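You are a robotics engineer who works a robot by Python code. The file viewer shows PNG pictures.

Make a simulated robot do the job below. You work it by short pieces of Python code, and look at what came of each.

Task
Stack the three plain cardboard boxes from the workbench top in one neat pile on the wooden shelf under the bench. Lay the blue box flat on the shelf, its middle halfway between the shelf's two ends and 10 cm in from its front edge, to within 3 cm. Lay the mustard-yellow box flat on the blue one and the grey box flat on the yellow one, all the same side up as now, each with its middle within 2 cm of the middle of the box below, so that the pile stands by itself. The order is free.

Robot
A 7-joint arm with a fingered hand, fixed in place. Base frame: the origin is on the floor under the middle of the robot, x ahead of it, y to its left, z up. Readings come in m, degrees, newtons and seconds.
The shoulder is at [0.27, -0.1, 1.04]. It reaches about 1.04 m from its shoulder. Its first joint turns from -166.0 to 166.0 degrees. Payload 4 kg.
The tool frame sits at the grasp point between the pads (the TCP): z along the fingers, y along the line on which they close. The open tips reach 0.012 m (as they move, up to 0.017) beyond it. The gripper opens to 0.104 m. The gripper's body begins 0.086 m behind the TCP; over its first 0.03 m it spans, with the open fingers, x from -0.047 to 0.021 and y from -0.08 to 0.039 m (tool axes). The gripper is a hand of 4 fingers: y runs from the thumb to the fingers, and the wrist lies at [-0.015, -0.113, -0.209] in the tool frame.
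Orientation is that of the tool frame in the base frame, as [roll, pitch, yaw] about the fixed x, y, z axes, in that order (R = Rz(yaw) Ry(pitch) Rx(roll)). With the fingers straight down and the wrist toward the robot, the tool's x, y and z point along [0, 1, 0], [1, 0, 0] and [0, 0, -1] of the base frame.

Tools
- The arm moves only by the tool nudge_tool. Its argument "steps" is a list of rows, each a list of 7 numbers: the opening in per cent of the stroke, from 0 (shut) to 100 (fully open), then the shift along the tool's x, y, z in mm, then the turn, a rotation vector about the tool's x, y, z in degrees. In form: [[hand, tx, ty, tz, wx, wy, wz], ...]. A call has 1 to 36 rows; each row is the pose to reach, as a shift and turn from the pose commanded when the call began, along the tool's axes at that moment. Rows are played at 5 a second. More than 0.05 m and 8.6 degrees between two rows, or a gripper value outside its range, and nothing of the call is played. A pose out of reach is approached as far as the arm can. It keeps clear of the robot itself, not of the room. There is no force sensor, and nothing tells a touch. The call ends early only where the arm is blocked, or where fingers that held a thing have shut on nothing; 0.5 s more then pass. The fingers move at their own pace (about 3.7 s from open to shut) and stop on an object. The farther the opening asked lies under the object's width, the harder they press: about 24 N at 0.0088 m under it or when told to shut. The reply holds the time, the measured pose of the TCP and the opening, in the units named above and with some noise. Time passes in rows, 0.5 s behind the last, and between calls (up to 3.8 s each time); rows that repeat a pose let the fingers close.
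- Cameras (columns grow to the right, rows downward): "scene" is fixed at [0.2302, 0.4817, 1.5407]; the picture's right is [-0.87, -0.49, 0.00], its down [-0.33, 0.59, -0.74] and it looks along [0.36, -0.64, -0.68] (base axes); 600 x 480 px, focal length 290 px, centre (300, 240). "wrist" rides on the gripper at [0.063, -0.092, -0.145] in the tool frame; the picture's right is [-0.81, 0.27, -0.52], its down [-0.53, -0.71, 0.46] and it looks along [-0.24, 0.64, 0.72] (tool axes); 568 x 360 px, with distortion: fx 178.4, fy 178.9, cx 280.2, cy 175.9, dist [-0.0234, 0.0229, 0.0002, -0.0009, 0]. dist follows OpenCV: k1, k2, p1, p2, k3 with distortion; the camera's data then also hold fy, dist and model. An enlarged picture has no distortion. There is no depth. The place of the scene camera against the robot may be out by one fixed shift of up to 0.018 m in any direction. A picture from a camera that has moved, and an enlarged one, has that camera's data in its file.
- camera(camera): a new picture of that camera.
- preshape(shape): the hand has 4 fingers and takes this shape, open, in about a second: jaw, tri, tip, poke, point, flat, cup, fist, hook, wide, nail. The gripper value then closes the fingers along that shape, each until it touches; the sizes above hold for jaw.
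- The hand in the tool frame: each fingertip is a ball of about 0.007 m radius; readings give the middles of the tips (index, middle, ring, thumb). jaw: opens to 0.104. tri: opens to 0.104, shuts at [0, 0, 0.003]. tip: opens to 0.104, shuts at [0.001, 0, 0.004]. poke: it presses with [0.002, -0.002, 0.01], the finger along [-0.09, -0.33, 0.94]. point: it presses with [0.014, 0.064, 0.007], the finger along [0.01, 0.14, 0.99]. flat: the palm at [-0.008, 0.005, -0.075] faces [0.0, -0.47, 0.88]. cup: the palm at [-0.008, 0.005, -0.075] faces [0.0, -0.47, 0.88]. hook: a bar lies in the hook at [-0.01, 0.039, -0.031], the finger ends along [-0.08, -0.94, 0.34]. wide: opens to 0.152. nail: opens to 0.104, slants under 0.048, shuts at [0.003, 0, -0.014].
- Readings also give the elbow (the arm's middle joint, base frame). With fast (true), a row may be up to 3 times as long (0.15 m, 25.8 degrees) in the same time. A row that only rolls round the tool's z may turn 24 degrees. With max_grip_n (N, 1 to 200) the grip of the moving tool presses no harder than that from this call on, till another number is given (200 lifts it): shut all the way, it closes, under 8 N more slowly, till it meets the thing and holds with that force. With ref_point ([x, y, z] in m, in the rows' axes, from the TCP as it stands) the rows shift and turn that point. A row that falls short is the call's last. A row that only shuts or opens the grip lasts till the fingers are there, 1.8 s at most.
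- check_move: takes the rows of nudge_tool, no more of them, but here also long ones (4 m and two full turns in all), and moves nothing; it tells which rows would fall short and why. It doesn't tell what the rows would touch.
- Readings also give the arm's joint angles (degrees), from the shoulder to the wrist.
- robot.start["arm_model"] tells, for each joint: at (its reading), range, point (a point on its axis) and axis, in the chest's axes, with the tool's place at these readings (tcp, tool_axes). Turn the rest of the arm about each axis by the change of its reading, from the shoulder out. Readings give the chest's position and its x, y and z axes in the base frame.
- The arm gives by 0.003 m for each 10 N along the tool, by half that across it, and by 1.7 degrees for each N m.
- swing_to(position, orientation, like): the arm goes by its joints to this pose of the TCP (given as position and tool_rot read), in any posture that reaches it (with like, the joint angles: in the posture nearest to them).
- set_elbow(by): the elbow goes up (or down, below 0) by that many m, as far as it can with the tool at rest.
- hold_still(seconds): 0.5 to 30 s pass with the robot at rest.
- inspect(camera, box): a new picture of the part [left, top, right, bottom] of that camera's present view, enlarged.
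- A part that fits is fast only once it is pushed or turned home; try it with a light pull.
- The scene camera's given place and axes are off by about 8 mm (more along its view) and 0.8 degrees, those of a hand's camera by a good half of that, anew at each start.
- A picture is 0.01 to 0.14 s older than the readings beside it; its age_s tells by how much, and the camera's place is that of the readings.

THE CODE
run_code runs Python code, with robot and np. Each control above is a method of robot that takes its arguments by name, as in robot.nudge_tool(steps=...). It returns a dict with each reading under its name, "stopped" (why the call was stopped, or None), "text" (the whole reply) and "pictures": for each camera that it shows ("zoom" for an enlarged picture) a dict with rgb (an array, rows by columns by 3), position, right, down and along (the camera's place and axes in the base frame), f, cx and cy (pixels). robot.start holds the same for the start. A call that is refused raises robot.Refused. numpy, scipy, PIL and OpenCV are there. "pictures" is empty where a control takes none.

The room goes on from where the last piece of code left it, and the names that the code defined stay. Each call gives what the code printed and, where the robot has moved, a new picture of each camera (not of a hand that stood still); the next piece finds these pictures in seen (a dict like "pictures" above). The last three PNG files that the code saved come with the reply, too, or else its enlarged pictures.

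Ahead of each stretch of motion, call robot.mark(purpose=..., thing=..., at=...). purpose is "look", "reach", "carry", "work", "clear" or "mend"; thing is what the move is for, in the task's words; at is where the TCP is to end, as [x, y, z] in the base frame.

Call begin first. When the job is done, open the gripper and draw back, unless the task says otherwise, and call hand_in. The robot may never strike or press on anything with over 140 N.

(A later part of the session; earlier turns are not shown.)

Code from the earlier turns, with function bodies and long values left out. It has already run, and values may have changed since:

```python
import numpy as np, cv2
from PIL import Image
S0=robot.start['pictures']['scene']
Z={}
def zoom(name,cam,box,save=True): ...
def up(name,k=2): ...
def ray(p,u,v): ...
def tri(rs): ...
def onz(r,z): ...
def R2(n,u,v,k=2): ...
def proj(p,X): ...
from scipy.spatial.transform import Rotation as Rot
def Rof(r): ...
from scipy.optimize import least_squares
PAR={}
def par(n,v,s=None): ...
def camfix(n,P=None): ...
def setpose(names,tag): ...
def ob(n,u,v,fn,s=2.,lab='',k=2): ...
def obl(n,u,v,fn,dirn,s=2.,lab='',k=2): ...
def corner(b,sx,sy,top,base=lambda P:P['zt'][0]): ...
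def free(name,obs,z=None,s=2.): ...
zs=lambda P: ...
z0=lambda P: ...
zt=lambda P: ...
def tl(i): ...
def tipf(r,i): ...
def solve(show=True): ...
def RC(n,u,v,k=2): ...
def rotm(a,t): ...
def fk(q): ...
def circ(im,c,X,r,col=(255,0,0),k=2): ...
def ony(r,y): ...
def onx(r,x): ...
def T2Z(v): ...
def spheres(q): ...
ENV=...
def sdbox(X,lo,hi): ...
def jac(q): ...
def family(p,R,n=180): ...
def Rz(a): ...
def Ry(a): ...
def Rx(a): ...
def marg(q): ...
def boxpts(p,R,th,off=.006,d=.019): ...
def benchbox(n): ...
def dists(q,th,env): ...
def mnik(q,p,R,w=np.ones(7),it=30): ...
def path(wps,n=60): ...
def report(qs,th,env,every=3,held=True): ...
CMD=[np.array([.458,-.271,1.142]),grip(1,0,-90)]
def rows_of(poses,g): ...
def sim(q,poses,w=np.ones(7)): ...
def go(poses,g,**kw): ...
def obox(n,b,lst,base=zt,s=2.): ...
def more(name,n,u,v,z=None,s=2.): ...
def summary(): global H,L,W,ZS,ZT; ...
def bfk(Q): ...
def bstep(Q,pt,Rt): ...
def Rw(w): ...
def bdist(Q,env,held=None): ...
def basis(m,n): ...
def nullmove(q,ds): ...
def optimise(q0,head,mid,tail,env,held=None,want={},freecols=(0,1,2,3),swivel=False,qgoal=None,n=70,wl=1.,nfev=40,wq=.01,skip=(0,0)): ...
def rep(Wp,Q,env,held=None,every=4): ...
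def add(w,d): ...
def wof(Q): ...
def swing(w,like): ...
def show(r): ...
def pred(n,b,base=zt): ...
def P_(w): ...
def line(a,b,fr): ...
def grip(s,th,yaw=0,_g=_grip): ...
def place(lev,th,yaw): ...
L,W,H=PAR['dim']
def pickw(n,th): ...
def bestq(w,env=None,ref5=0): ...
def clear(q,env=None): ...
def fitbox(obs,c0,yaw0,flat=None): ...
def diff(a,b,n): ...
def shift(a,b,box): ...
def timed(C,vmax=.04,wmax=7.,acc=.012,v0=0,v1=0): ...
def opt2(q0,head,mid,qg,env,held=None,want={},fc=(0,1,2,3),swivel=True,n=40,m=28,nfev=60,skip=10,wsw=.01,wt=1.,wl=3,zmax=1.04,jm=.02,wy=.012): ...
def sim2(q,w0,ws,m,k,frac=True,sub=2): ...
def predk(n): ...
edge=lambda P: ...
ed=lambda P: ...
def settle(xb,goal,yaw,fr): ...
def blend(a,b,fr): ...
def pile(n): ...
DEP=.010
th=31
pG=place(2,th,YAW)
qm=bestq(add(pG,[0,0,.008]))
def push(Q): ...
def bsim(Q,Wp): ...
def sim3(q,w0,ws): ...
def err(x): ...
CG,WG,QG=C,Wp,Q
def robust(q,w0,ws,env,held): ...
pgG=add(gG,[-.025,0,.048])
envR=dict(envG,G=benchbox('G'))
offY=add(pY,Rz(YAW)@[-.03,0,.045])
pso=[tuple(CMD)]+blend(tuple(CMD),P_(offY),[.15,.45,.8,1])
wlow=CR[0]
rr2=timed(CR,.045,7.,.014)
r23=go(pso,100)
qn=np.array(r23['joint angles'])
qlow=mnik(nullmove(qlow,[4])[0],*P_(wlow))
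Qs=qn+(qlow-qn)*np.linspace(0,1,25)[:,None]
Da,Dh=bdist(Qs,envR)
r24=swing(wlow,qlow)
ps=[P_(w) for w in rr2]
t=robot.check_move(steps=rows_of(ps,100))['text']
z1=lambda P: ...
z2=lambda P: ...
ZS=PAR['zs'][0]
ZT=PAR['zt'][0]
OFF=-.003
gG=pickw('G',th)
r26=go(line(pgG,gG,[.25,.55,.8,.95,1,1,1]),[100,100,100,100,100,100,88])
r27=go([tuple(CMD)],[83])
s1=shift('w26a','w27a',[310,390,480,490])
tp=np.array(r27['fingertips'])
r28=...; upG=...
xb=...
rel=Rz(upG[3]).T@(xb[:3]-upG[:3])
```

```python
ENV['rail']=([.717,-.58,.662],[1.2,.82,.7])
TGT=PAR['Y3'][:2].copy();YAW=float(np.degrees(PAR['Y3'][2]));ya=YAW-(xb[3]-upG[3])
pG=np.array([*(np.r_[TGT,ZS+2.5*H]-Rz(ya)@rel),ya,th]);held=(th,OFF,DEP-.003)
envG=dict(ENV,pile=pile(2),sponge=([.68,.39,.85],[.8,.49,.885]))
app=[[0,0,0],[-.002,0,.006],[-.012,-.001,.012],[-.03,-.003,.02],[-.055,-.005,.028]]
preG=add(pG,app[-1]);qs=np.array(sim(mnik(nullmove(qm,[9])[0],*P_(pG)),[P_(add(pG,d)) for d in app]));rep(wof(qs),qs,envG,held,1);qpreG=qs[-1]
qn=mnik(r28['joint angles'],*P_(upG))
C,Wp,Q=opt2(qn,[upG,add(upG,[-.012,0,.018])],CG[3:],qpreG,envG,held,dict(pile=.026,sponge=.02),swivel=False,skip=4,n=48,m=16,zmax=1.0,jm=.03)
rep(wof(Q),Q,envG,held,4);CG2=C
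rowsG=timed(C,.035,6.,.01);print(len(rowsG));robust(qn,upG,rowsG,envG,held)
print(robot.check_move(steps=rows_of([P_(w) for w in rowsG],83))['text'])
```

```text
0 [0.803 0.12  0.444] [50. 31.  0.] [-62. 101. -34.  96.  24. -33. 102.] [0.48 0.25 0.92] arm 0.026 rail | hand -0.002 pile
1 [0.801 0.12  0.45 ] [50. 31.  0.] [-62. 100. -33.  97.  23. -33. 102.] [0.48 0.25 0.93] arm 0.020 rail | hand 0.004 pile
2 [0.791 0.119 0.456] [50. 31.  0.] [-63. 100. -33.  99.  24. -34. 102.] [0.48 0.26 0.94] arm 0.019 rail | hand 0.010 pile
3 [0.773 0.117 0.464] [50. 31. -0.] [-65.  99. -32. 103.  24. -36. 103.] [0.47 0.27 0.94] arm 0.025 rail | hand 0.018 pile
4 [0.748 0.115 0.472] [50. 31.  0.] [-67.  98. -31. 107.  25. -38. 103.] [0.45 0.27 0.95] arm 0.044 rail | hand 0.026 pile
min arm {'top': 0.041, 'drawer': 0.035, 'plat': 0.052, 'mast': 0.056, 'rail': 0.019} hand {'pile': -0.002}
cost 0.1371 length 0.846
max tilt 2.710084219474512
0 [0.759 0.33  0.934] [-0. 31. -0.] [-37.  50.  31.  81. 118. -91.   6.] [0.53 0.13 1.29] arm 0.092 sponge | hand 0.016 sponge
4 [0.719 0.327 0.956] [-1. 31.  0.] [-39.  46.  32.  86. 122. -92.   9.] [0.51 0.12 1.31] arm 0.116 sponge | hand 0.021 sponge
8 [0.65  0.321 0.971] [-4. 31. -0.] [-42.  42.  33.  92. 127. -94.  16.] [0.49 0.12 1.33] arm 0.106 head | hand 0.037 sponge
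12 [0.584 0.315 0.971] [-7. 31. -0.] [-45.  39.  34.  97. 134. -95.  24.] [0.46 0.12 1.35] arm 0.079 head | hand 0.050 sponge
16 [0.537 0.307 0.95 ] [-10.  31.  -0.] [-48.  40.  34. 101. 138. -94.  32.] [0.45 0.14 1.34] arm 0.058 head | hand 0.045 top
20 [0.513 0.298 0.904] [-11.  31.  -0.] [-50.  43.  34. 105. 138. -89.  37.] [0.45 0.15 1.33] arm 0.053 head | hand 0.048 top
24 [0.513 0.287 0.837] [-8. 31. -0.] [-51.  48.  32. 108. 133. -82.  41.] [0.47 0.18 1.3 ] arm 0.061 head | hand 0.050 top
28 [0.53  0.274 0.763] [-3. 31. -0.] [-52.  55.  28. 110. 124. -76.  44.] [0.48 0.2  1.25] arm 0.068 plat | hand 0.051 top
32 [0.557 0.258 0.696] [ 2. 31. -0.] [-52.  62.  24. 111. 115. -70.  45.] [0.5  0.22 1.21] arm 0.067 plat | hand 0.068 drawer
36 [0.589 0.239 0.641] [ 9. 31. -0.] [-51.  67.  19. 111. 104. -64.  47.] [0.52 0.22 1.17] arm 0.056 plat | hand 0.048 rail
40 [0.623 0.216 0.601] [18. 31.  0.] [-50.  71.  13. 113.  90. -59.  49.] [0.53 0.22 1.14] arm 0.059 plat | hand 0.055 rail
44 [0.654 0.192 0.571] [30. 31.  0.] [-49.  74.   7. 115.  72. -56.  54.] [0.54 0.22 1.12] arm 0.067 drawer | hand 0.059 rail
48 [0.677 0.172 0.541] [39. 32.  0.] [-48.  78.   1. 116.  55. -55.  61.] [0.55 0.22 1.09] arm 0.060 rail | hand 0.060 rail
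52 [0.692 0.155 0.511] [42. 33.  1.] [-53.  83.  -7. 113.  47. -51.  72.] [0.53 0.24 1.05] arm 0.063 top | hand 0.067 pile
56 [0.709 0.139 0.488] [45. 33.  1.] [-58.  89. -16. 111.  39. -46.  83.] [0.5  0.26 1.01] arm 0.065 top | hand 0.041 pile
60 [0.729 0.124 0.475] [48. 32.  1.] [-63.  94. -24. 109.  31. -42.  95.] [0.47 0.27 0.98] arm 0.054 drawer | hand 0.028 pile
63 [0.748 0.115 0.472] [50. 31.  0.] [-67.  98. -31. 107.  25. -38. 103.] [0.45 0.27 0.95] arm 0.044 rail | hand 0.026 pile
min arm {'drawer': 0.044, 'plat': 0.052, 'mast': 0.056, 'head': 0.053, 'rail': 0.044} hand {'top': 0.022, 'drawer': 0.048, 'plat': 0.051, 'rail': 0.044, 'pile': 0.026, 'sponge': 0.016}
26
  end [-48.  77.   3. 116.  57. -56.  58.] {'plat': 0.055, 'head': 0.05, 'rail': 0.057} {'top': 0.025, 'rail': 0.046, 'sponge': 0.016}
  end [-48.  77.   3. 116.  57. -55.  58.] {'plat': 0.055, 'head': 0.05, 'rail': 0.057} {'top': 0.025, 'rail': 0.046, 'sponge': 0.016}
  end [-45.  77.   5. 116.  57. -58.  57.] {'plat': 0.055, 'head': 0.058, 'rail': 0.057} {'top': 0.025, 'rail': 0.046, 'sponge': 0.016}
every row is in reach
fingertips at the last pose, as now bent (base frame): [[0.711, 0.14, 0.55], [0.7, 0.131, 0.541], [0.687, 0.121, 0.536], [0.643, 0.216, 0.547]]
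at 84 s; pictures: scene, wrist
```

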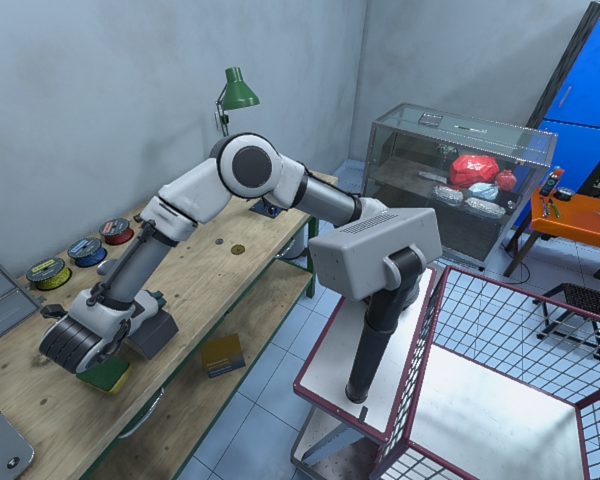

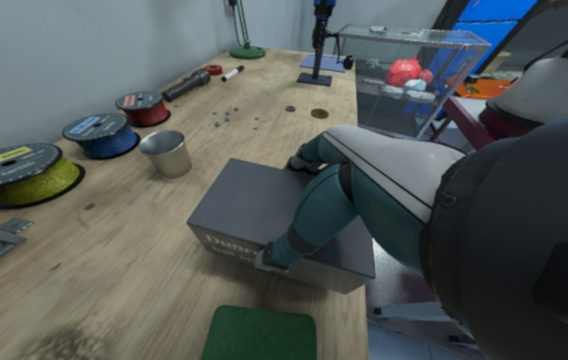

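```python
C=CG2.copy();C[:,3]=np.maximum(C[:,3],upG[3]);alt=timed(C,.035,6.,.01)
a=robust(qn,upG,alt,envG,held);Dh=bdist(sim3(qn,upG,alt)[8:],{k:v for k,v in envG.items() if k!='sponge'},held)[1].min();print(a,Dh)
if a>.042 and Dh>.036: rowsG=alt
ps=[P_(w) for w in rowsG];t=robot.check_move(steps=rows_of(ps,83))['text'];assert t.startswith('every'),t
robot.mark(purpose='carry',thing='grey box',at=[float(x) for x in pG[:3]])
r29=go(ps,83)
zoom('w29a','wrist',[150,110,400,330]);up('w29a')
qn=np.array(r29['joint angles']);Qs=qn+(qpreG-qn)*np.linspace(0,1,25)[:,None];rep(wof(Qs),Qs,envG,held,8)
```

```text
end [-47.  77.   3. 116.  57. -56.  58.] {'plat': 0.054, 'head': 0.035, 'rail': 0.057} {'top': 0.025, 'drawer': 0.05, 'rail': 0.046, 'sponge': 0.016}
  end [-47.  77.   3. 116.  57. -56.  58.] {'plat': 0.054, 'head': 0.036, 'rail': 0.057} {'top': 0.025, 'drawer': 0.05, 'rail': 0.046, 'sponge': 0.016}
  end [-44.  77.   6. 116.  57. -58.  56.] {'plat': 0.054, 'head': 0.044, 'rail': 0.057} {'top': 0.025, 'drawer': 0.05, 'rail': 0.046, 'sponge': 0.016}
0.03529285575490202 0.04589457819091546
clock: 90.0
position: [0.6751, 0.1767, 0.5495]
tool_rot: [-180.0, -30.9, 38.0]
finger_gap: 0.0874
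shape: jaw
fingertips: [[0.0061, 0.0509, 0.0045], [-0.0112, 0.0506, 0.0037], [-0.0273, 0.0506, -0.0004], [0.0001, -0.0527, 0.0029]]
joint angles: [-45.2, 77.0, 5.2, 116.3, 57.4, -57.7, 56.3]
elbow: [0.5653, 0.2009, 1.0961]
joints allow a turn about the tool's z of: [310.0, -120.0]
 stopped: None
w29a (357, 568, 3) {'position': array([0.6011, 0.2351, 0.7073]), 'right': array([-0.5856, -0.8101,  0.0293]), 'down': array([-0.6174,  0.4223, -0.6637]), 'along': array([ 0.5254, -0.4068, -0.7473]), 'f': 289.0, 'cx': 292.0, 'cy': 107.2, 'age_s': 0.041}
0 [0.673 0.176 0.551] [38. 31. -0.] [-45.  77.   5. 116.  57. -58.  56.] [0.56 0.2  1.1 ] arm 0.057 rail | hand 0.053 rail
8 [0.691 0.154 0.507] [42. 33.  1.] [-52.  84.  -7. 113.  47. -51.  72.] [0.53 0.23 1.05] arm 0.060 top | hand 0.064 pile
16 [0.715 0.131 0.48 ] [46. 33.  2.] [-60.  91. -19. 110.  36. -45.  88.] [0.5  0.26 1.  ] arm 0.063 drawer | hand 0.033 pile
24 [0.748 0.115 0.472] [50. 31.  0.] [-67.  98. -31. 107.  25. -38. 103.] [0.45 0.27 0.95] arm 0.044 rail | hand 0.026 pile
min arm {'top': 0.06, 'drawer': 0.044, 'plat': 0.052, 'mast': 0.056, 'rail': 0.044} hand {'rail': 0.053, 'pile': 0.026}
at 90 s; pictures: scene, wrist, w29a.png
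```

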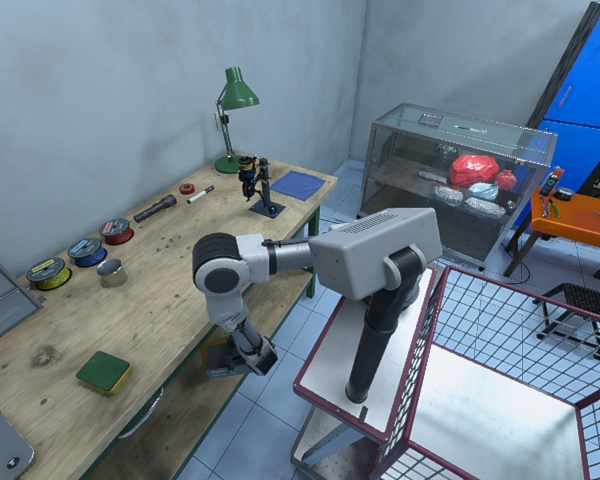

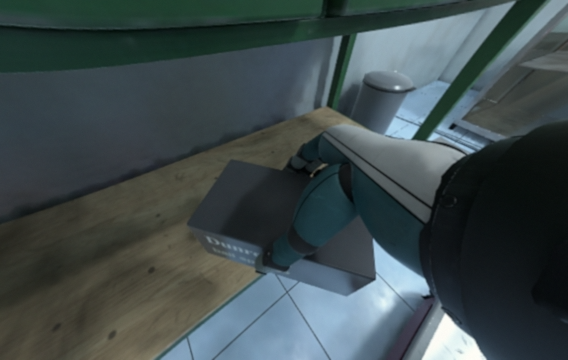

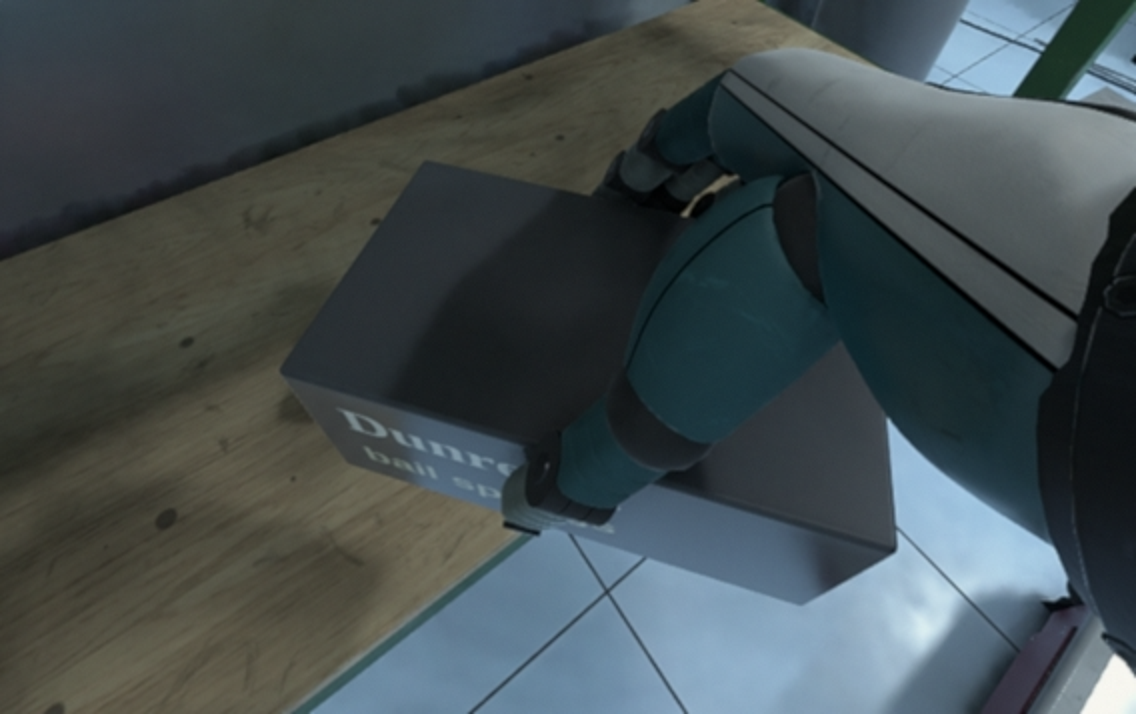

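```python
c=camfix(seen['wrist']);zr=[onx(ray(c,u,v),.72) for u,v in [(170,57),(330,37),(60,69)]];print(zr)
assert min(p[2] for p in zr)>.66
r30=swing(preG,qpreG);print(clear(r30['joint angles']))
zoom('w30a','wrist',[130,110,400,340]);up('w30a');setpose(['w30a'],'30')
zoom('s30','scene',[180,315,280,395]);up('s30');pred('w30a','Y3',z1)
```

```text
[array([0.72  , 0.22  , 0.6771]), array([0.72  , 0.0994, 0.6763]), array([0.72  , 0.2607, 0.6766])]
clock: 91.8
position: [0.7472, 0.1164, 0.4718]
tool_rot: [-179.9, -31.1, 50.1]
finger_gap: 0.0877
shape: jaw
fingertips: [[0.0061, 0.0509, 0.0045], [-0.0112, 0.0506, 0.0037], [-0.029, 0.0517, -0.0001], [0.0004, -0.0508, 0.0032]]
joint angles: [-68.4, 98.2, -32.2, 107.4, 23.5, -37.8, 106.5]
elbow: [0.4422, 0.2775, 0.9485]
 stopped: None
like [-66.9  97.7 -30.9 106.9  24.9 -38.5 103.3] cmd [0.7476 0.1153 0.4716]
{'drawer': 0.042, 'plat': 0.044, 'mast': 0.049, 'rail': 0.043}
w30a (357, 568, 3) {'position': array([0.663 , 0.1577, 0.6292]), 'right': array([-0.4031, -0.9148,  0.0241]), 'down': array([-0.6931,  0.288 , -0.6608]), 'along': array([ 0.5976, -0.2831, -0.7502]), 'f': 276.8, 'cx': 307.0, 'cy': 102.6, 'age_s': 0.05}
s30 (480, 600, 3) {'position': array([0.2302, 0.4817, 1.5407]), 'right': array([-0.8734, -0.4869,  0.    ]), 'down': array([-0.3297,  0.5914, -0.7359]), 'along': array([ 0.3583, -0.6427, -0.6771]), 'f': 1740.0, 'cx': 720.0, 'cy': -450.0, 'age_s': 0.034}
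Y3 -1 -1 [(0, array([712., 343.])), (1, array([733., 281.]))]
Y3 -1 1 [(0, array([686., 492.])), (1, array([706., 447.]))]
Y3 1 -1 [(0, array([477., 281.])), (1, array([459., 215.]))]
Y3 1 1 [(0, array([409., 408.])), (1, array([374., 351.]))]
at 92 s; pictures: scene, wrist, w30a.png, s30.png
```

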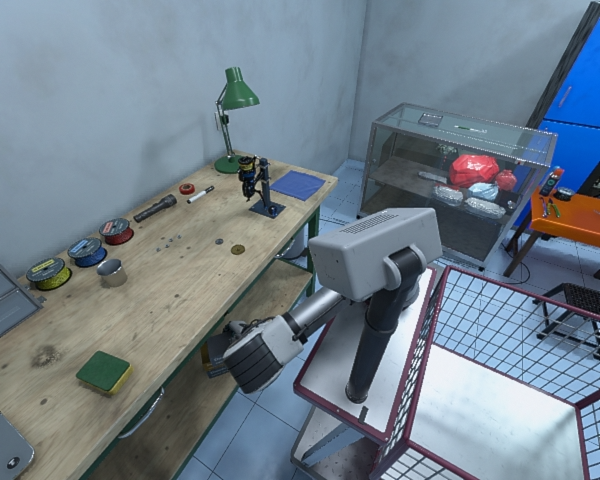

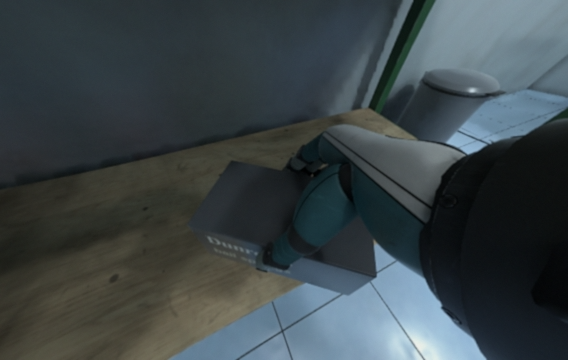

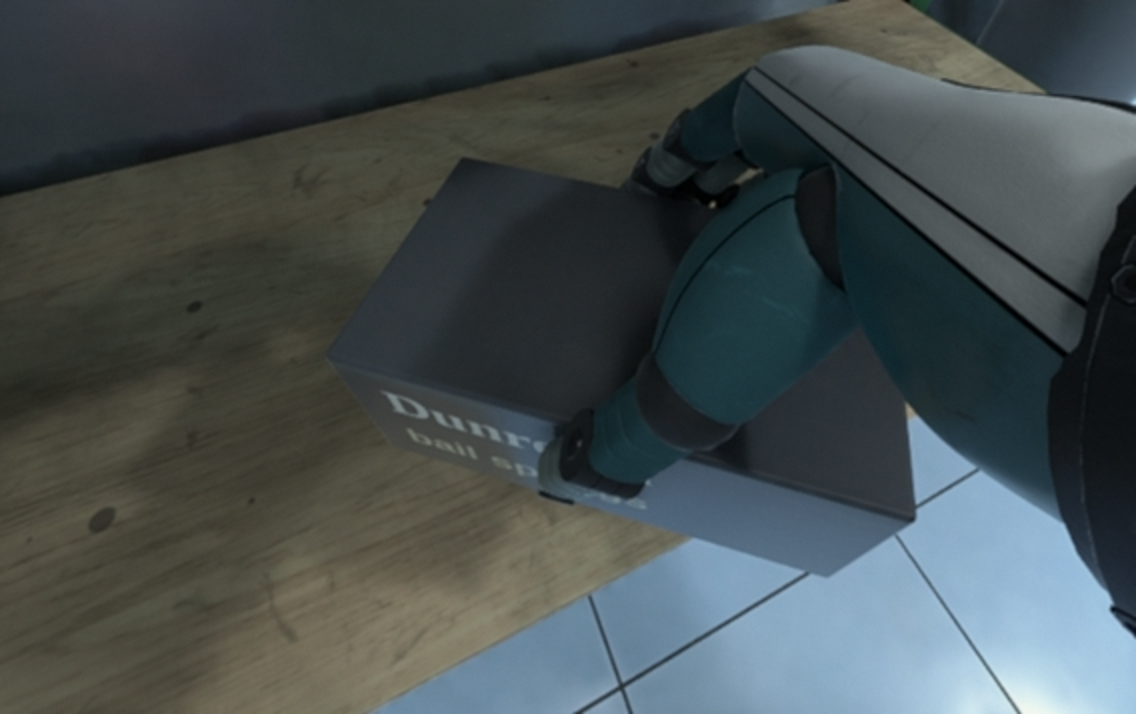

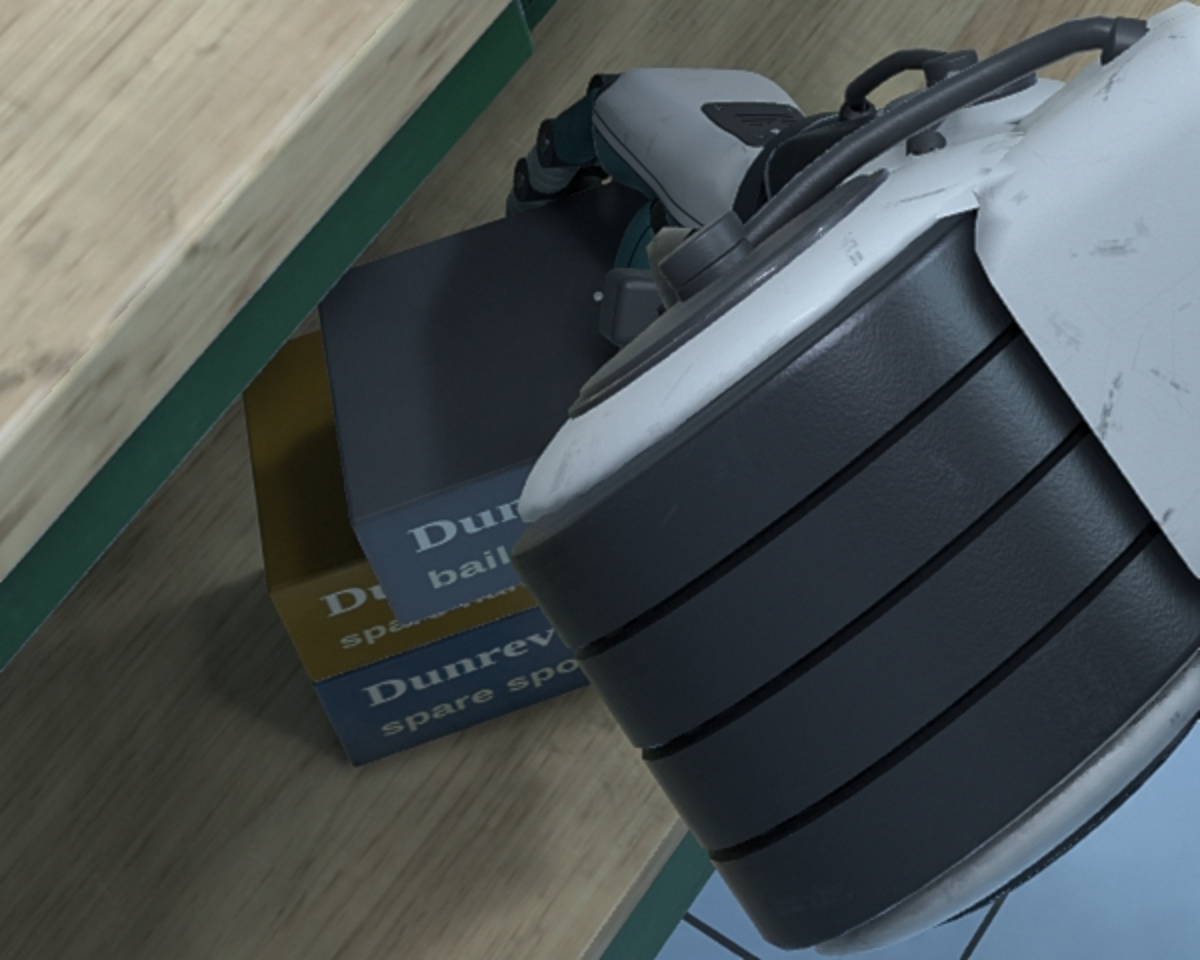

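```python
ENV['rail']=([.715,-.58,.674],[1.2,.82,.7])
more('k5','w30a',102,519,zs);more('k9','w30a',251,500,zs);ob('w30a',622,685,tl(2),lab='t2')
sd=solve();ZS=PAR['zs'][0];TGT=PAR['Y3'][:2].copy();YAW=float(np.degrees(PAR['Y3'][2]));print(PAR['e_30'],ZS)
xb=fitbox([('w30a',[(1,-1,1,463,157),(1,1,1,325,357),(1,1,0,393,445),(-1,1,1,917,520),(-1,1,0,828,577)]),('s30',[(1,1,1,352,522),(1,1,0,399,626)])],[.745,.115,.446],50)
print('gap',xb[2]-2.5*H-ZS)
ps=settle(xb,[*TGT,ZS+2.5*H-.0003],YAW,[(.05,.1),(.17,.33),(.33,.62),(.5,.86),(.68,.98),(.85,1),(.96,1),(1,1)])
qs=np.array(sim(r30['joint angles'],ps));print(qs[-1].round(1),clear(qs[-1]),bdist(qs,ENV)[0].min())
t=robot.check_move(steps=rows_of(ps,83))['text'];assert t.startswith('every'),t
assert bdist(qs,ENV)[0].min()>.02 and abs(xb[4])<4 and abs(xb[5])<4 and .022<xb[2]-2.5*H-ZS<.034
r31=go(ps,83)
zoom('w31a','wrist',[130,110,400,340]);up('w31a')
zoom('s31','scene',[180,315,280,395]);up('s31')
```

```text
cost 51.75913914932133 240
  res w2a B-1-11 [278. 627.] [-2.0033 -0.3565]
[ 0.0002 -0.0001  0.     -0.0002 -0.0005 -0.0005] 0.24826015514634692
box [ 0.7443  0.112   0.4471 50.2626  0.8412  1.2783] rms 1.94
gap 0.028542776362459554
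[-64.7 103.4 -35.7  95.2  25.6 -31.9 104.3] {'top': 0.056, 'drawer': 0.05, 'plat': 0.035, 'mast': 0.065, 'rail': 0.041} 0.028615785205793217
clock: 93.8
position: [0.8044, 0.1201, 0.4453]
tool_rot: [178.7, -31.8, 50.3]
finger_gap: 0.0878
shape: jaw
fingertips: [[0.0061, 0.0509, 0.0045], [-0.0112, 0.0506, 0.0037], [-0.0271, 0.0504, -0.0004], [0.0007, -0.0503, 0.0032]]
joint angles: [-64.4, 102.7, -35.3, 95.9, 25.6, -32.4, 103.8]
elbow: [0.4682, 0.2579, 0.9151]
joints allow a turn about the tool's z of: [330.0, -10.0]
 stopped: None
w31a (357, 568, 3) {'position': array([0.7159, 0.1618, 0.5996]), 'right': array([-0.4118, -0.9112,  0.0158]), 'down': array([-0.6713,  0.2915, -0.6815]), 'along': array([ 0.6163, -0.2912, -0.7316]), 'f': 276.8, 'cx': 307.0, 'cy': 102.6, 'age_s': 0.054}
s31 (480, 600, 3) {'position': array([0.2302, 0.4817, 1.5407]), 'right': array([-0.8734, -0.4869,  0.    ]), 'down': array([-0.3297,  0.5914, -0.7359]), 'along': array([ 0.3583, -0.6427, -0.6771]), 'f': 1740.0, 'cx': 720.0, 'cy': -450.0, 'age_s': 0.038}
at 94 s; pictures: scene, wrist, w31a.png, s31.png
```

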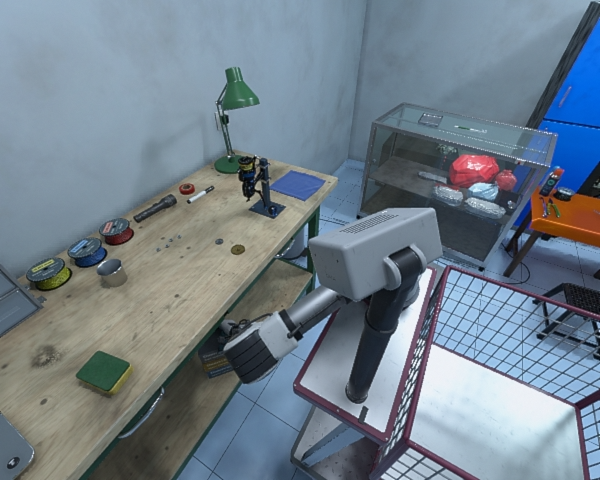

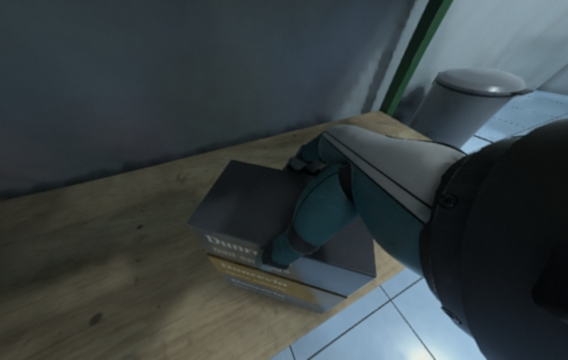

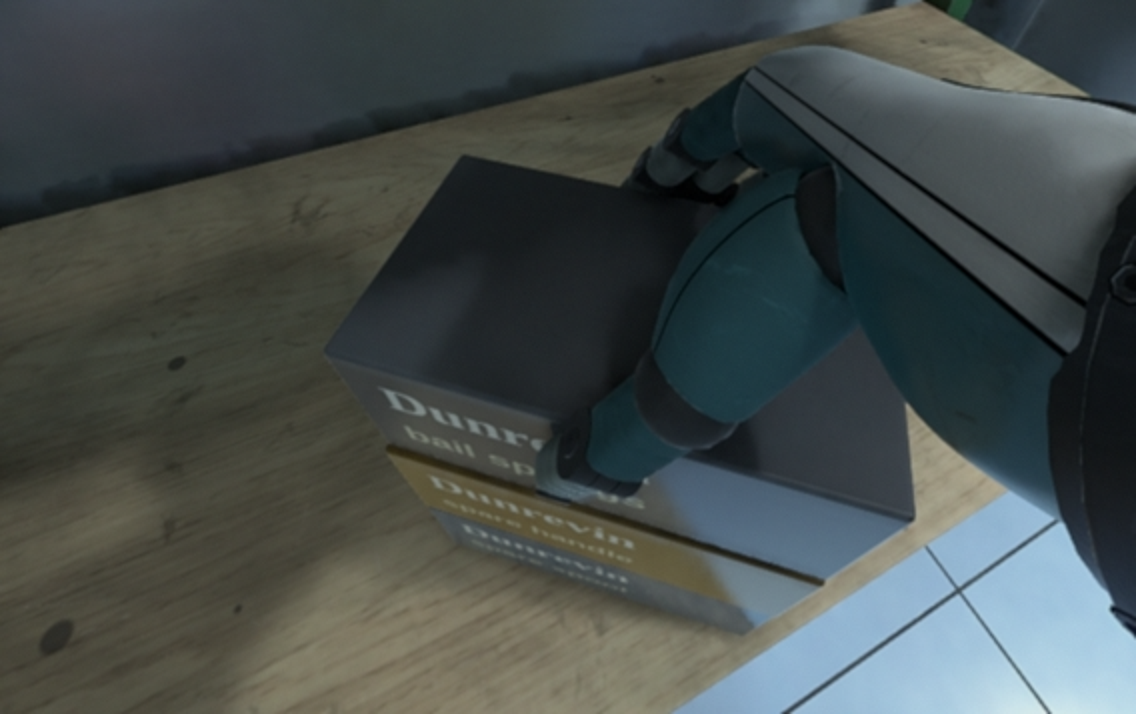

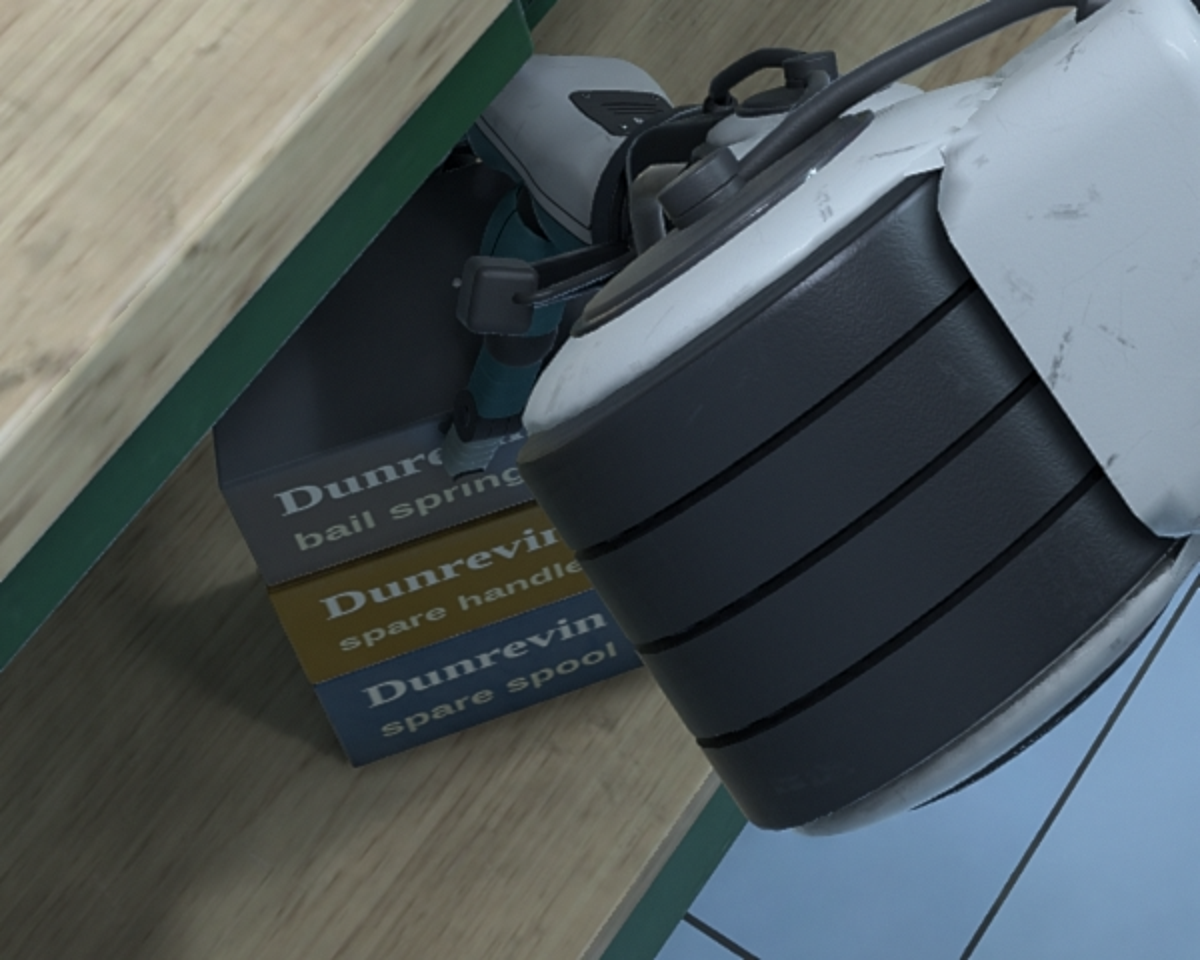

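```python
setpose(['w31a'],'31')
obox('w31a','Y3',[(1,1,1,386,452),(-1,1,1,824,586),(1,1,0,430,507)],z1);obox('w31a','B3',[(-1,1,0,742,634)],zs)
more('k5','w31a',56,637,zs);more('k9','w31a',238,608,zs)
sd=solve();ZS=PAR['zs'][0]
xg=fitbox([('w31a',[(1,-1,1,463,154),(1,1,1,322,353),(1,1,0,389,443),(-1,1,1,916,520),(-1,1,0,825,580)]),('s31',[(1,1,1,219,485),(1,1,0,268,586)])],[.8,.117,.42],50)
print('gap',xg[2]-2.5*H-ZS,PAR['Y3'],PAR['e_31'])
envE=dict(ENV,pile=pile(3))
offG=np.array([*(CMD[0]+Rz(YAW)@[-.07,0,.046]),YAW,32])
R0_=CMD[1];rv=Rot.from_matrix(Rw(offG)@R0_.T).as_rotvec()
pso=[tuple(CMD)]+blend(tuple(CMD),P_(offG),[.1,.3,.58,.85,1]);qo=np.array(sim(r31['joint angles'],pso));rep(wof(qo),qo,envE,None,1)
wend=np.array([.59,.06,.56,35,31]);F=np.array([q for q in family(*P_(wend),360) if q[1]>0 and q[5]<0]);qend=F[np.abs(F[:,0]+53).argmin()]
Qs=qo[-1]+(qend-qo[-1])*np.linspace(0,1,21)[:,None];rep(wof(Qs),Qs,envE,None,4)
```

```text
cost 54.672186516566065 246
box [ 0.8023  0.1164  0.421  49.5589 -0.0202  0.4722] rms 1.28
gap 0.0026270160548456933 [0.8013 0.1178 0.871 ] [ 0.0004  0.0002  0.0005  0.0011 -0.0001  0.0009]
0 [0.804 0.121 0.443] [50. 32. -1.] [-64. 103. -35.  95.  26. -32. 104.] [0.47 0.26 0.91] arm 0.018 pile | hand 0.001 pile
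1 [0.8   0.116 0.447] [50. 32. -1.] [-64. 103. -35.  97.  25. -33. 104.] [0.47 0.26 0.92] arm 0.023 pile | hand 0.002 pile
2 [0.791 0.105 0.457] [50. 32. -1.] [-64. 101. -34. 100.  23. -36. 105.] [0.47 0.26 0.92] arm 0.031 rail | hand 0.006 pile
3 [0.778 0.09  0.47 ] [50. 32. -1.] [-64. 100. -34. 105.  21. -39. 106.] [0.47 0.26 0.93] arm 0.027 rail | hand 0.008 pile
4 [0.766 0.075 0.482] [50. 32. -0.] [-63.  99. -33. 109.  20. -43. 107.] [0.48 0.26 0.94] arm 0.026 drawer | hand 0.013 pile
5 [0.759 0.067 0.489] [50. 32.  0.] [-63.  98. -33. 111.  19. -45. 108.] [0.48 0.26 0.95] arm 0.026 drawer | hand 0.021 pile
min arm {'top': 0.054, 'drawer': 0.026, 'plat': 0.038, 'rail': 0.027, 'pile': 0.018} hand {'pile': 0.001}
0 [0.759 0.067 0.489] [50. 32.  0.] [-63.  98. -33. 111.  19. -45. 108.] [0.48 0.26 0.95] arm 0.026 drawer | hand 0.021 pile
4 [0.725 0.062 0.494] [46. 33.  1.] [-61.  95. -27. 115.  25. -48. 103.] [0.49 0.26 0.97] arm 0.050 drawer | hand 0.035 pile
8 [0.69  0.059 0.504] [42. 34.  2.] [-59.  91. -21. 120.  31. -52.  98.] [0.5  0.25 0.99] arm 0.071 top | hand 0.056 pile
12 [0.656 0.059 0.518] [39. 34.  2.] [-57.  88. -15. 125.  37. -56.  94.] [0.51 0.25 1.01] arm 0.080 top | hand 0.083 pile
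16 [0.622 0.059 0.537] [37. 33.  1.] [-55.  85.  -8. 129.  43. -59.  89.] [0.52 0.24 1.04] arm 0.066 plat | hand 0.108 rail
20 [0.59 0.06 0.56] [35. 31.  0.] [-53.  82.  -2. 134.  49. -63.  84.] [0.53 0.24 1.06] arm 0.035 plat | hand 0.114 drawer
min arm {'top': 0.059, 'drawer': 0.026, 'plat': 0.035, 'col': 0.054, 'rail': 0.031} hand {'pile': 0.021}
at 94 s; pictures: none, as the robot has not moved
```

```python
r32=go([(CMD[0]+np.array([-.0008,.0012,-.0015]),CMD[1]),(CMD[0]+np.array([-.0008,.0012,-.003]),CMD[1])],83)
zoom('w32a','wrist',[130,110,400,340]);up('w32a')
wend=np.array([.615,.07,.55,38,31]);F=np.array([q for q in family(*P_(wend),360) if q[1]>0 and q[5]<0]);qend=F[np.abs(F[:,0]+51).argmin()]
pso=[tuple(CMD)]+blend(tuple(CMD),P_(offG),[.1,.3,.58,.85,1]);qo=np.array(sim(r32['joint angles'],pso));assert bdist(qo,ENV)[0].min()>.02
t=robot.check_move(steps=rows_of(pso,100))['text'];assert t.startswith('every'),t
robot.mark(purpose='clear',thing='grey box',at=[float(x) for x in wend[:3]])
r33=go(pso,100)
zoom('w33a','wrist',[100,110,400,345]);up('w33a');setpose(['w33a'],'33')
qn=np.array(r33['joint angles']);Qs=qn+(qend-qn)*np.linspace(0,1,25)[:,None];Da,Dh=bdist(Qs,envE);print(Da.min(),Dh.min(),Da[-1].min(),Dh[-1].min())
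assert r33['stopped'] is None and Da.min()>.02 and Dh.min()>.015
r34=swing(wend,qend)
zoom('s34','scene',[180,315,280,395]);up('s34')
```

```text
clock: 94.8
position: [0.8037, 0.1219, 0.4412]
tool_rot: [178.7, -32.0, 50.4]
finger_gap: 0.0889
shape: jaw
fingertips: [[0.0061, 0.0509, 0.0045], [-0.0112, 0.0506, 0.0037], [-0.0275, 0.0506, -0.0005], [-0.0007, -0.0503, 0.0036]]
joint angles: [-64.5, 102.9, -35.3, 95.6, 25.9, -32.2, 103.7]
elbow: [0.465, 0.2544, 0.9139]
joints allow a turn about the tool's z of: [330.0, -10.0]
 stopped: None
w32a (357, 568, 3) {'position': array([0.7159, 0.1636, 0.5974]), 'right': array([-0.412 , -0.9111,  0.0155]), 'down': array([-0.6705,  0.2915, -0.6822]), 'along': array([ 0.617 , -0.2915, -0.731 ]), 'f': 276.8, 'cx': 307.0, 'cy': 102.6, 'age_s': 0.056}
clock: 97.0
position: [0.7601, 0.0675, 0.4891]
tool_rot: [-179.9, -32.2, 49.7]
finger_gap: 0.0978
shape: jaw
fingertips: [[0.0061, 0.0554, 0.0046], [-0.0112, 0.0587, 0.004], [-0.0275, 0.0598, 0.0], [0.0006, -0.0592, 0.0015]]
joint angles: [-63.2, 97.9, -33.3, 111.2, 18.7, -44.8, 108.4]
elbow: [0.4797, 0.2625, 0.9488]
joints allow a turn about the tool's z of: [330.0, -20.0]
 stopped: None
w33a (357, 568, 3) {'position': array([0.6747, 0.1076, 0.6459]), 'right': array([-0.41  , -0.9121,  0.0062]), 'down': array([-0.6803,  0.3011, -0.6683]), 'along': array([ 0.6076, -0.2782, -0.7439]), 'f': 271.2, 'cx': 328.5, 'cy': 100.6, 'age_s': 0.033}
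0.024370627633412533 0.022225025695381664 0.059187141483760725 0.10160441480727316
clock: 99.0
position: [0.6151, 0.0705, 0.5497]
tool_rot: [179.8, -30.8, 38.2]
finger_gap: 0.0978
shape: jaw
fingertips: [[0.0061, 0.0554, 0.0046], [-0.0112, 0.0587, 0.004], [-0.0272, 0.059, -0.0005], [0.0006, -0.0592, 0.0015]]
joint angles: [-50.0, 81.6, -3.0, 130.9, 45.7, -63.0, 79.8]
elbow: [0.5482, 0.2229, 1.0629]
 stopped: None
like [-50.9  82.   -3.7 130.5  45.5 -62.2  80.8] cmd [0.615 0.07  0.55 ]
s34 (480, 600, 3) {'position': array([0.2302, 0.4817, 1.5407]), 'right': array([-0.8734, -0.4869,  0.    ]), 'down': array([-0.3297,  0.5914, -0.7359]), 'along': array([ 0.3583, -0.6427, -0.6771]), 'f': 1740.0, 'cx': 720.0, 'cy': -450.0, 'age_s': 0.044}
at 99 s; pictures: scene, wrist, w32a.png, w33a.png, s34.png
```

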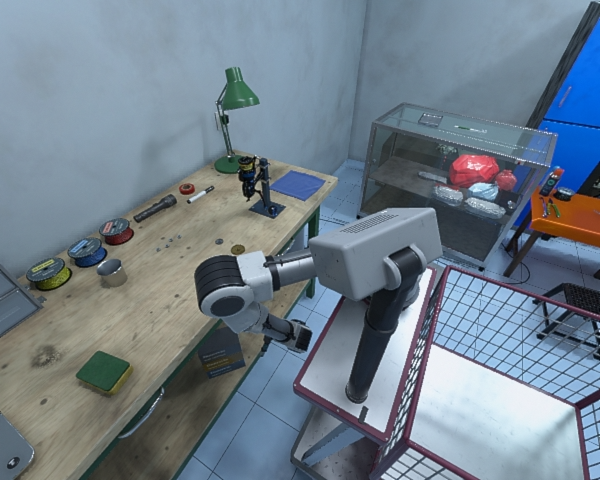

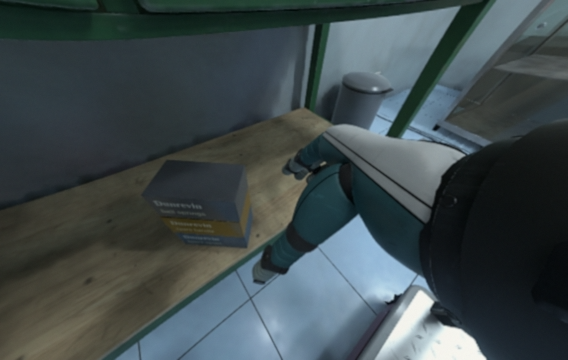

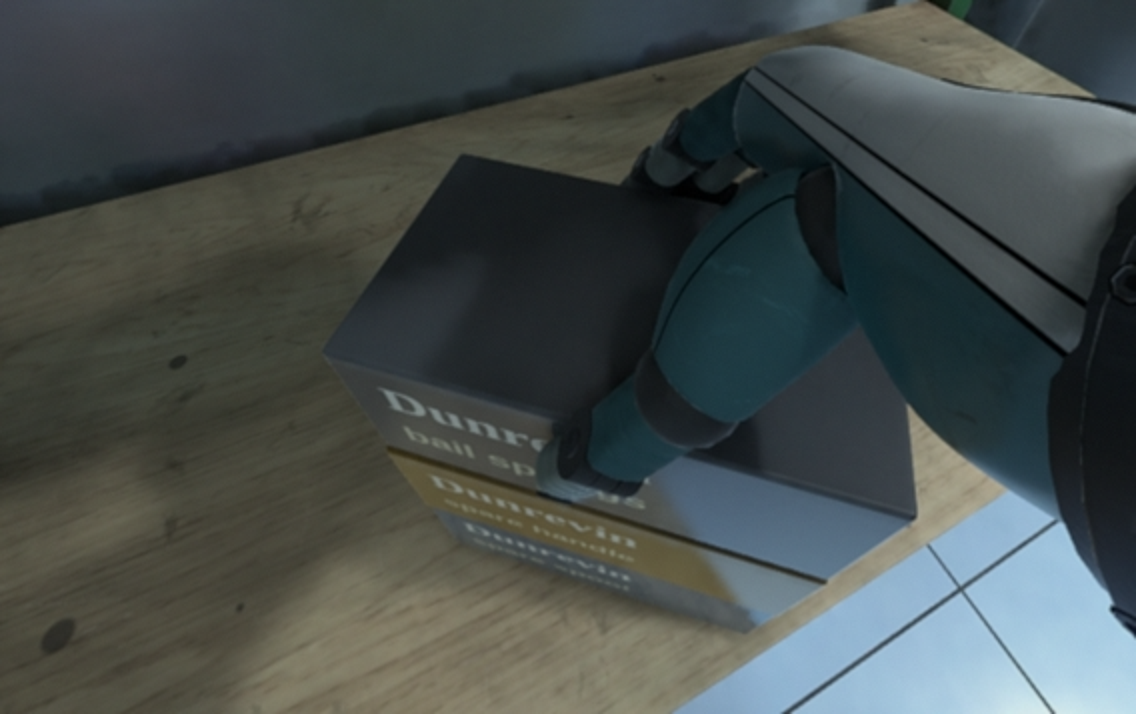

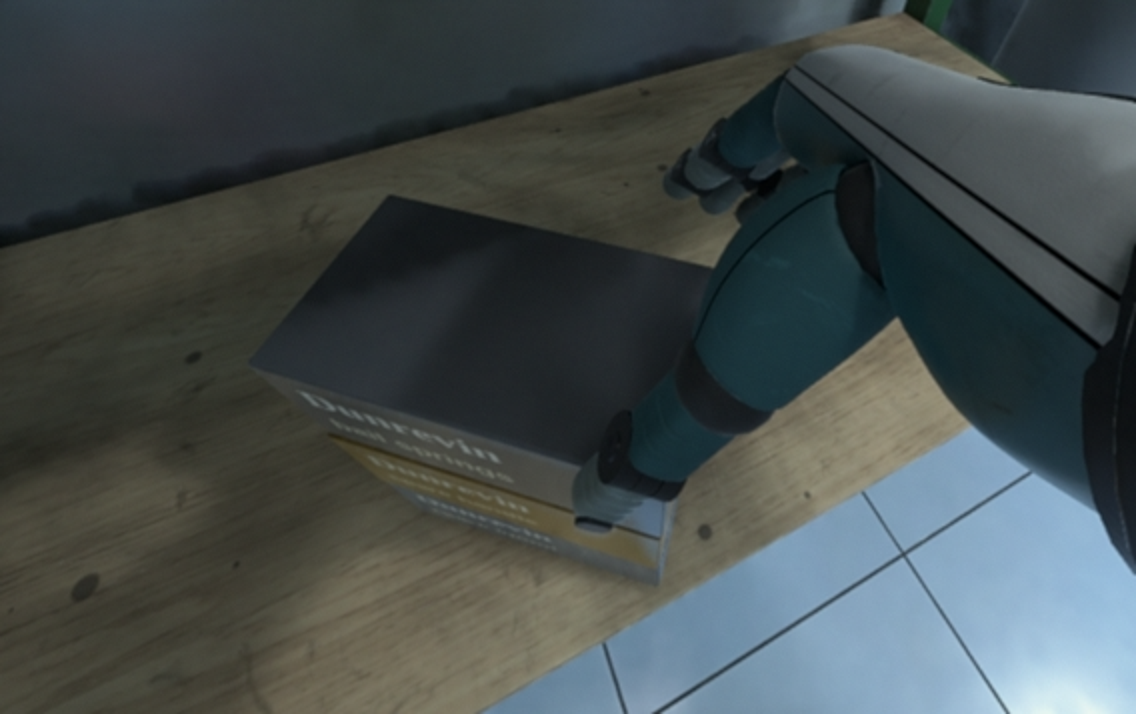

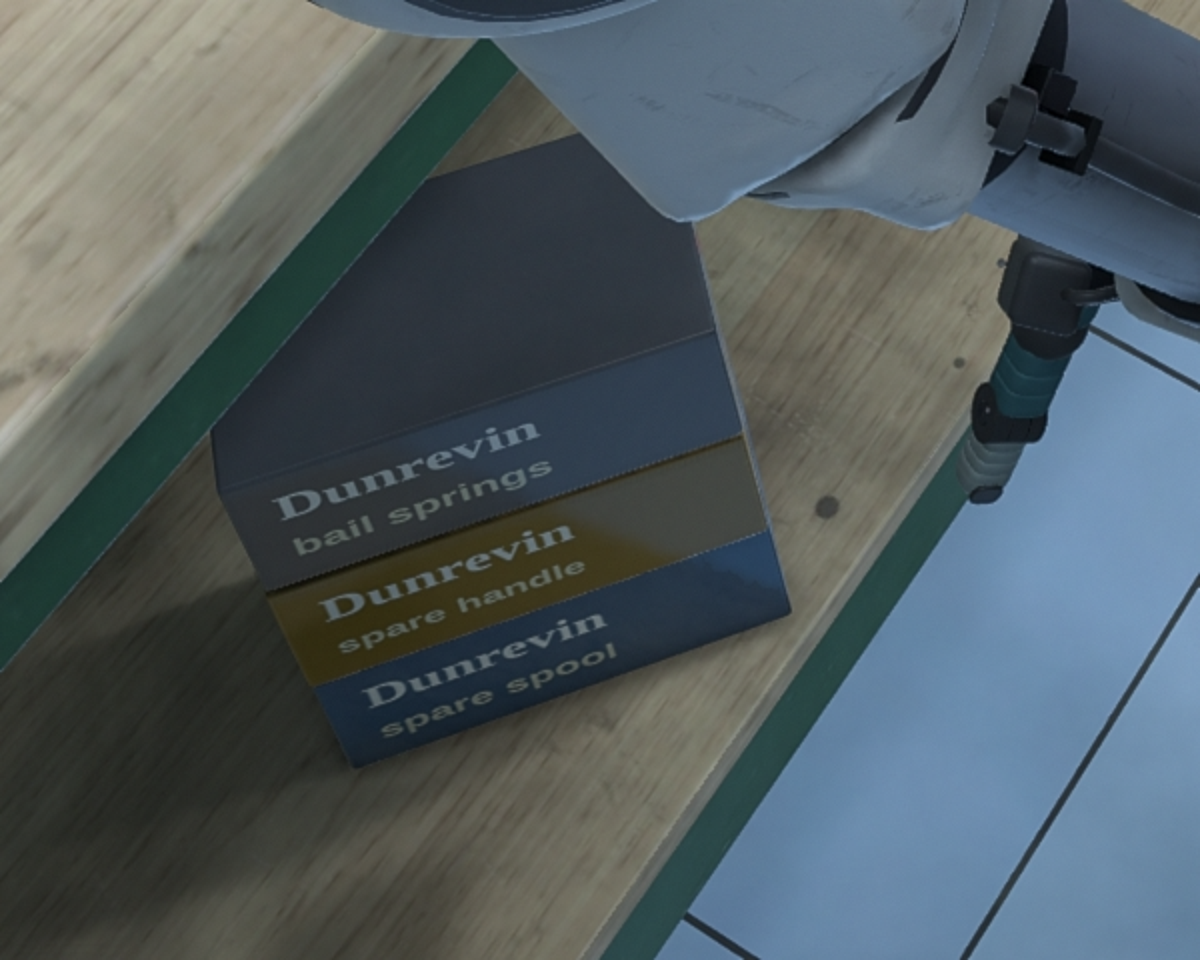

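```python
def flatfit(n,lst,lev):
    c=camfix(n)
    f=lambda x:np.concatenate([proj(c,np.r_[x[:2],ZS+(lev+t)*H]+Rz(x[2])@[sx*L/2,sy*W/2,0])*2-[u,v] for sx,sy,t,u,v in lst])
    so=least_squares(f,[.8,.12,50]);return so.x,np.abs(so.fun).max()
print('blue',flatfit('s34',[(1,1,0,354,769),(-1,1,0,792,613),(1,1,1,313,687),(-1,1,1,769,530)],0))
print('yellow',flatfit('s34',[(1,1,0,312,687),(-1,1,0,767,531),(1,1,1,267,597),(-1,1,1,743,439)],1))
print('grey',flatfit('s34',[(1,1,0,266,592),(-1,1,0,742,433),(1,1,1,217,492),(-1,1,1,715,330)],2))
print('asked',PAR['xe'][0]+.1,(PAR['shc'][1]+PAR['shl'][1])/2)
zoom('w34','wrist',[100,140,290,262]);up('w34')
a=S0['rgb'];b=seen['scene']['rgb']
Image.fromarray(np.hstack([a[50:480,:350],b[50:480,:350]])).resize((1400,860),Image.LANCZOS).save('cmp.png')
```

```text
blue (array([ 0.8012,  0.1187, 49.8738]), np.float64(1.6071710628666551))
yellow (array([ 0.8011,  0.1192, 49.546 ]), np.float64(0.97791860667337))
grey (array([ 0.8031,  0.1176, 49.6384]), np.float64(2.312646401267102))
asked 0.807228355297122 0.1188385279377891
w34 (357, 568, 3) {'position': array([0.5429, 0.1283, 0.7078]), 'right': array([-0.5864, -0.8095,  0.0291]), 'down': array([-0.6166,  0.4228, -0.664 ]), 'along': array([ 0.5252, -0.4073, -0.7471]), 'f': 522.0, 'cx': 532.5, 'cy': 105.0, 'age_s': 0.034}
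at 101 s; pictures: w34.png, cmp.png
```

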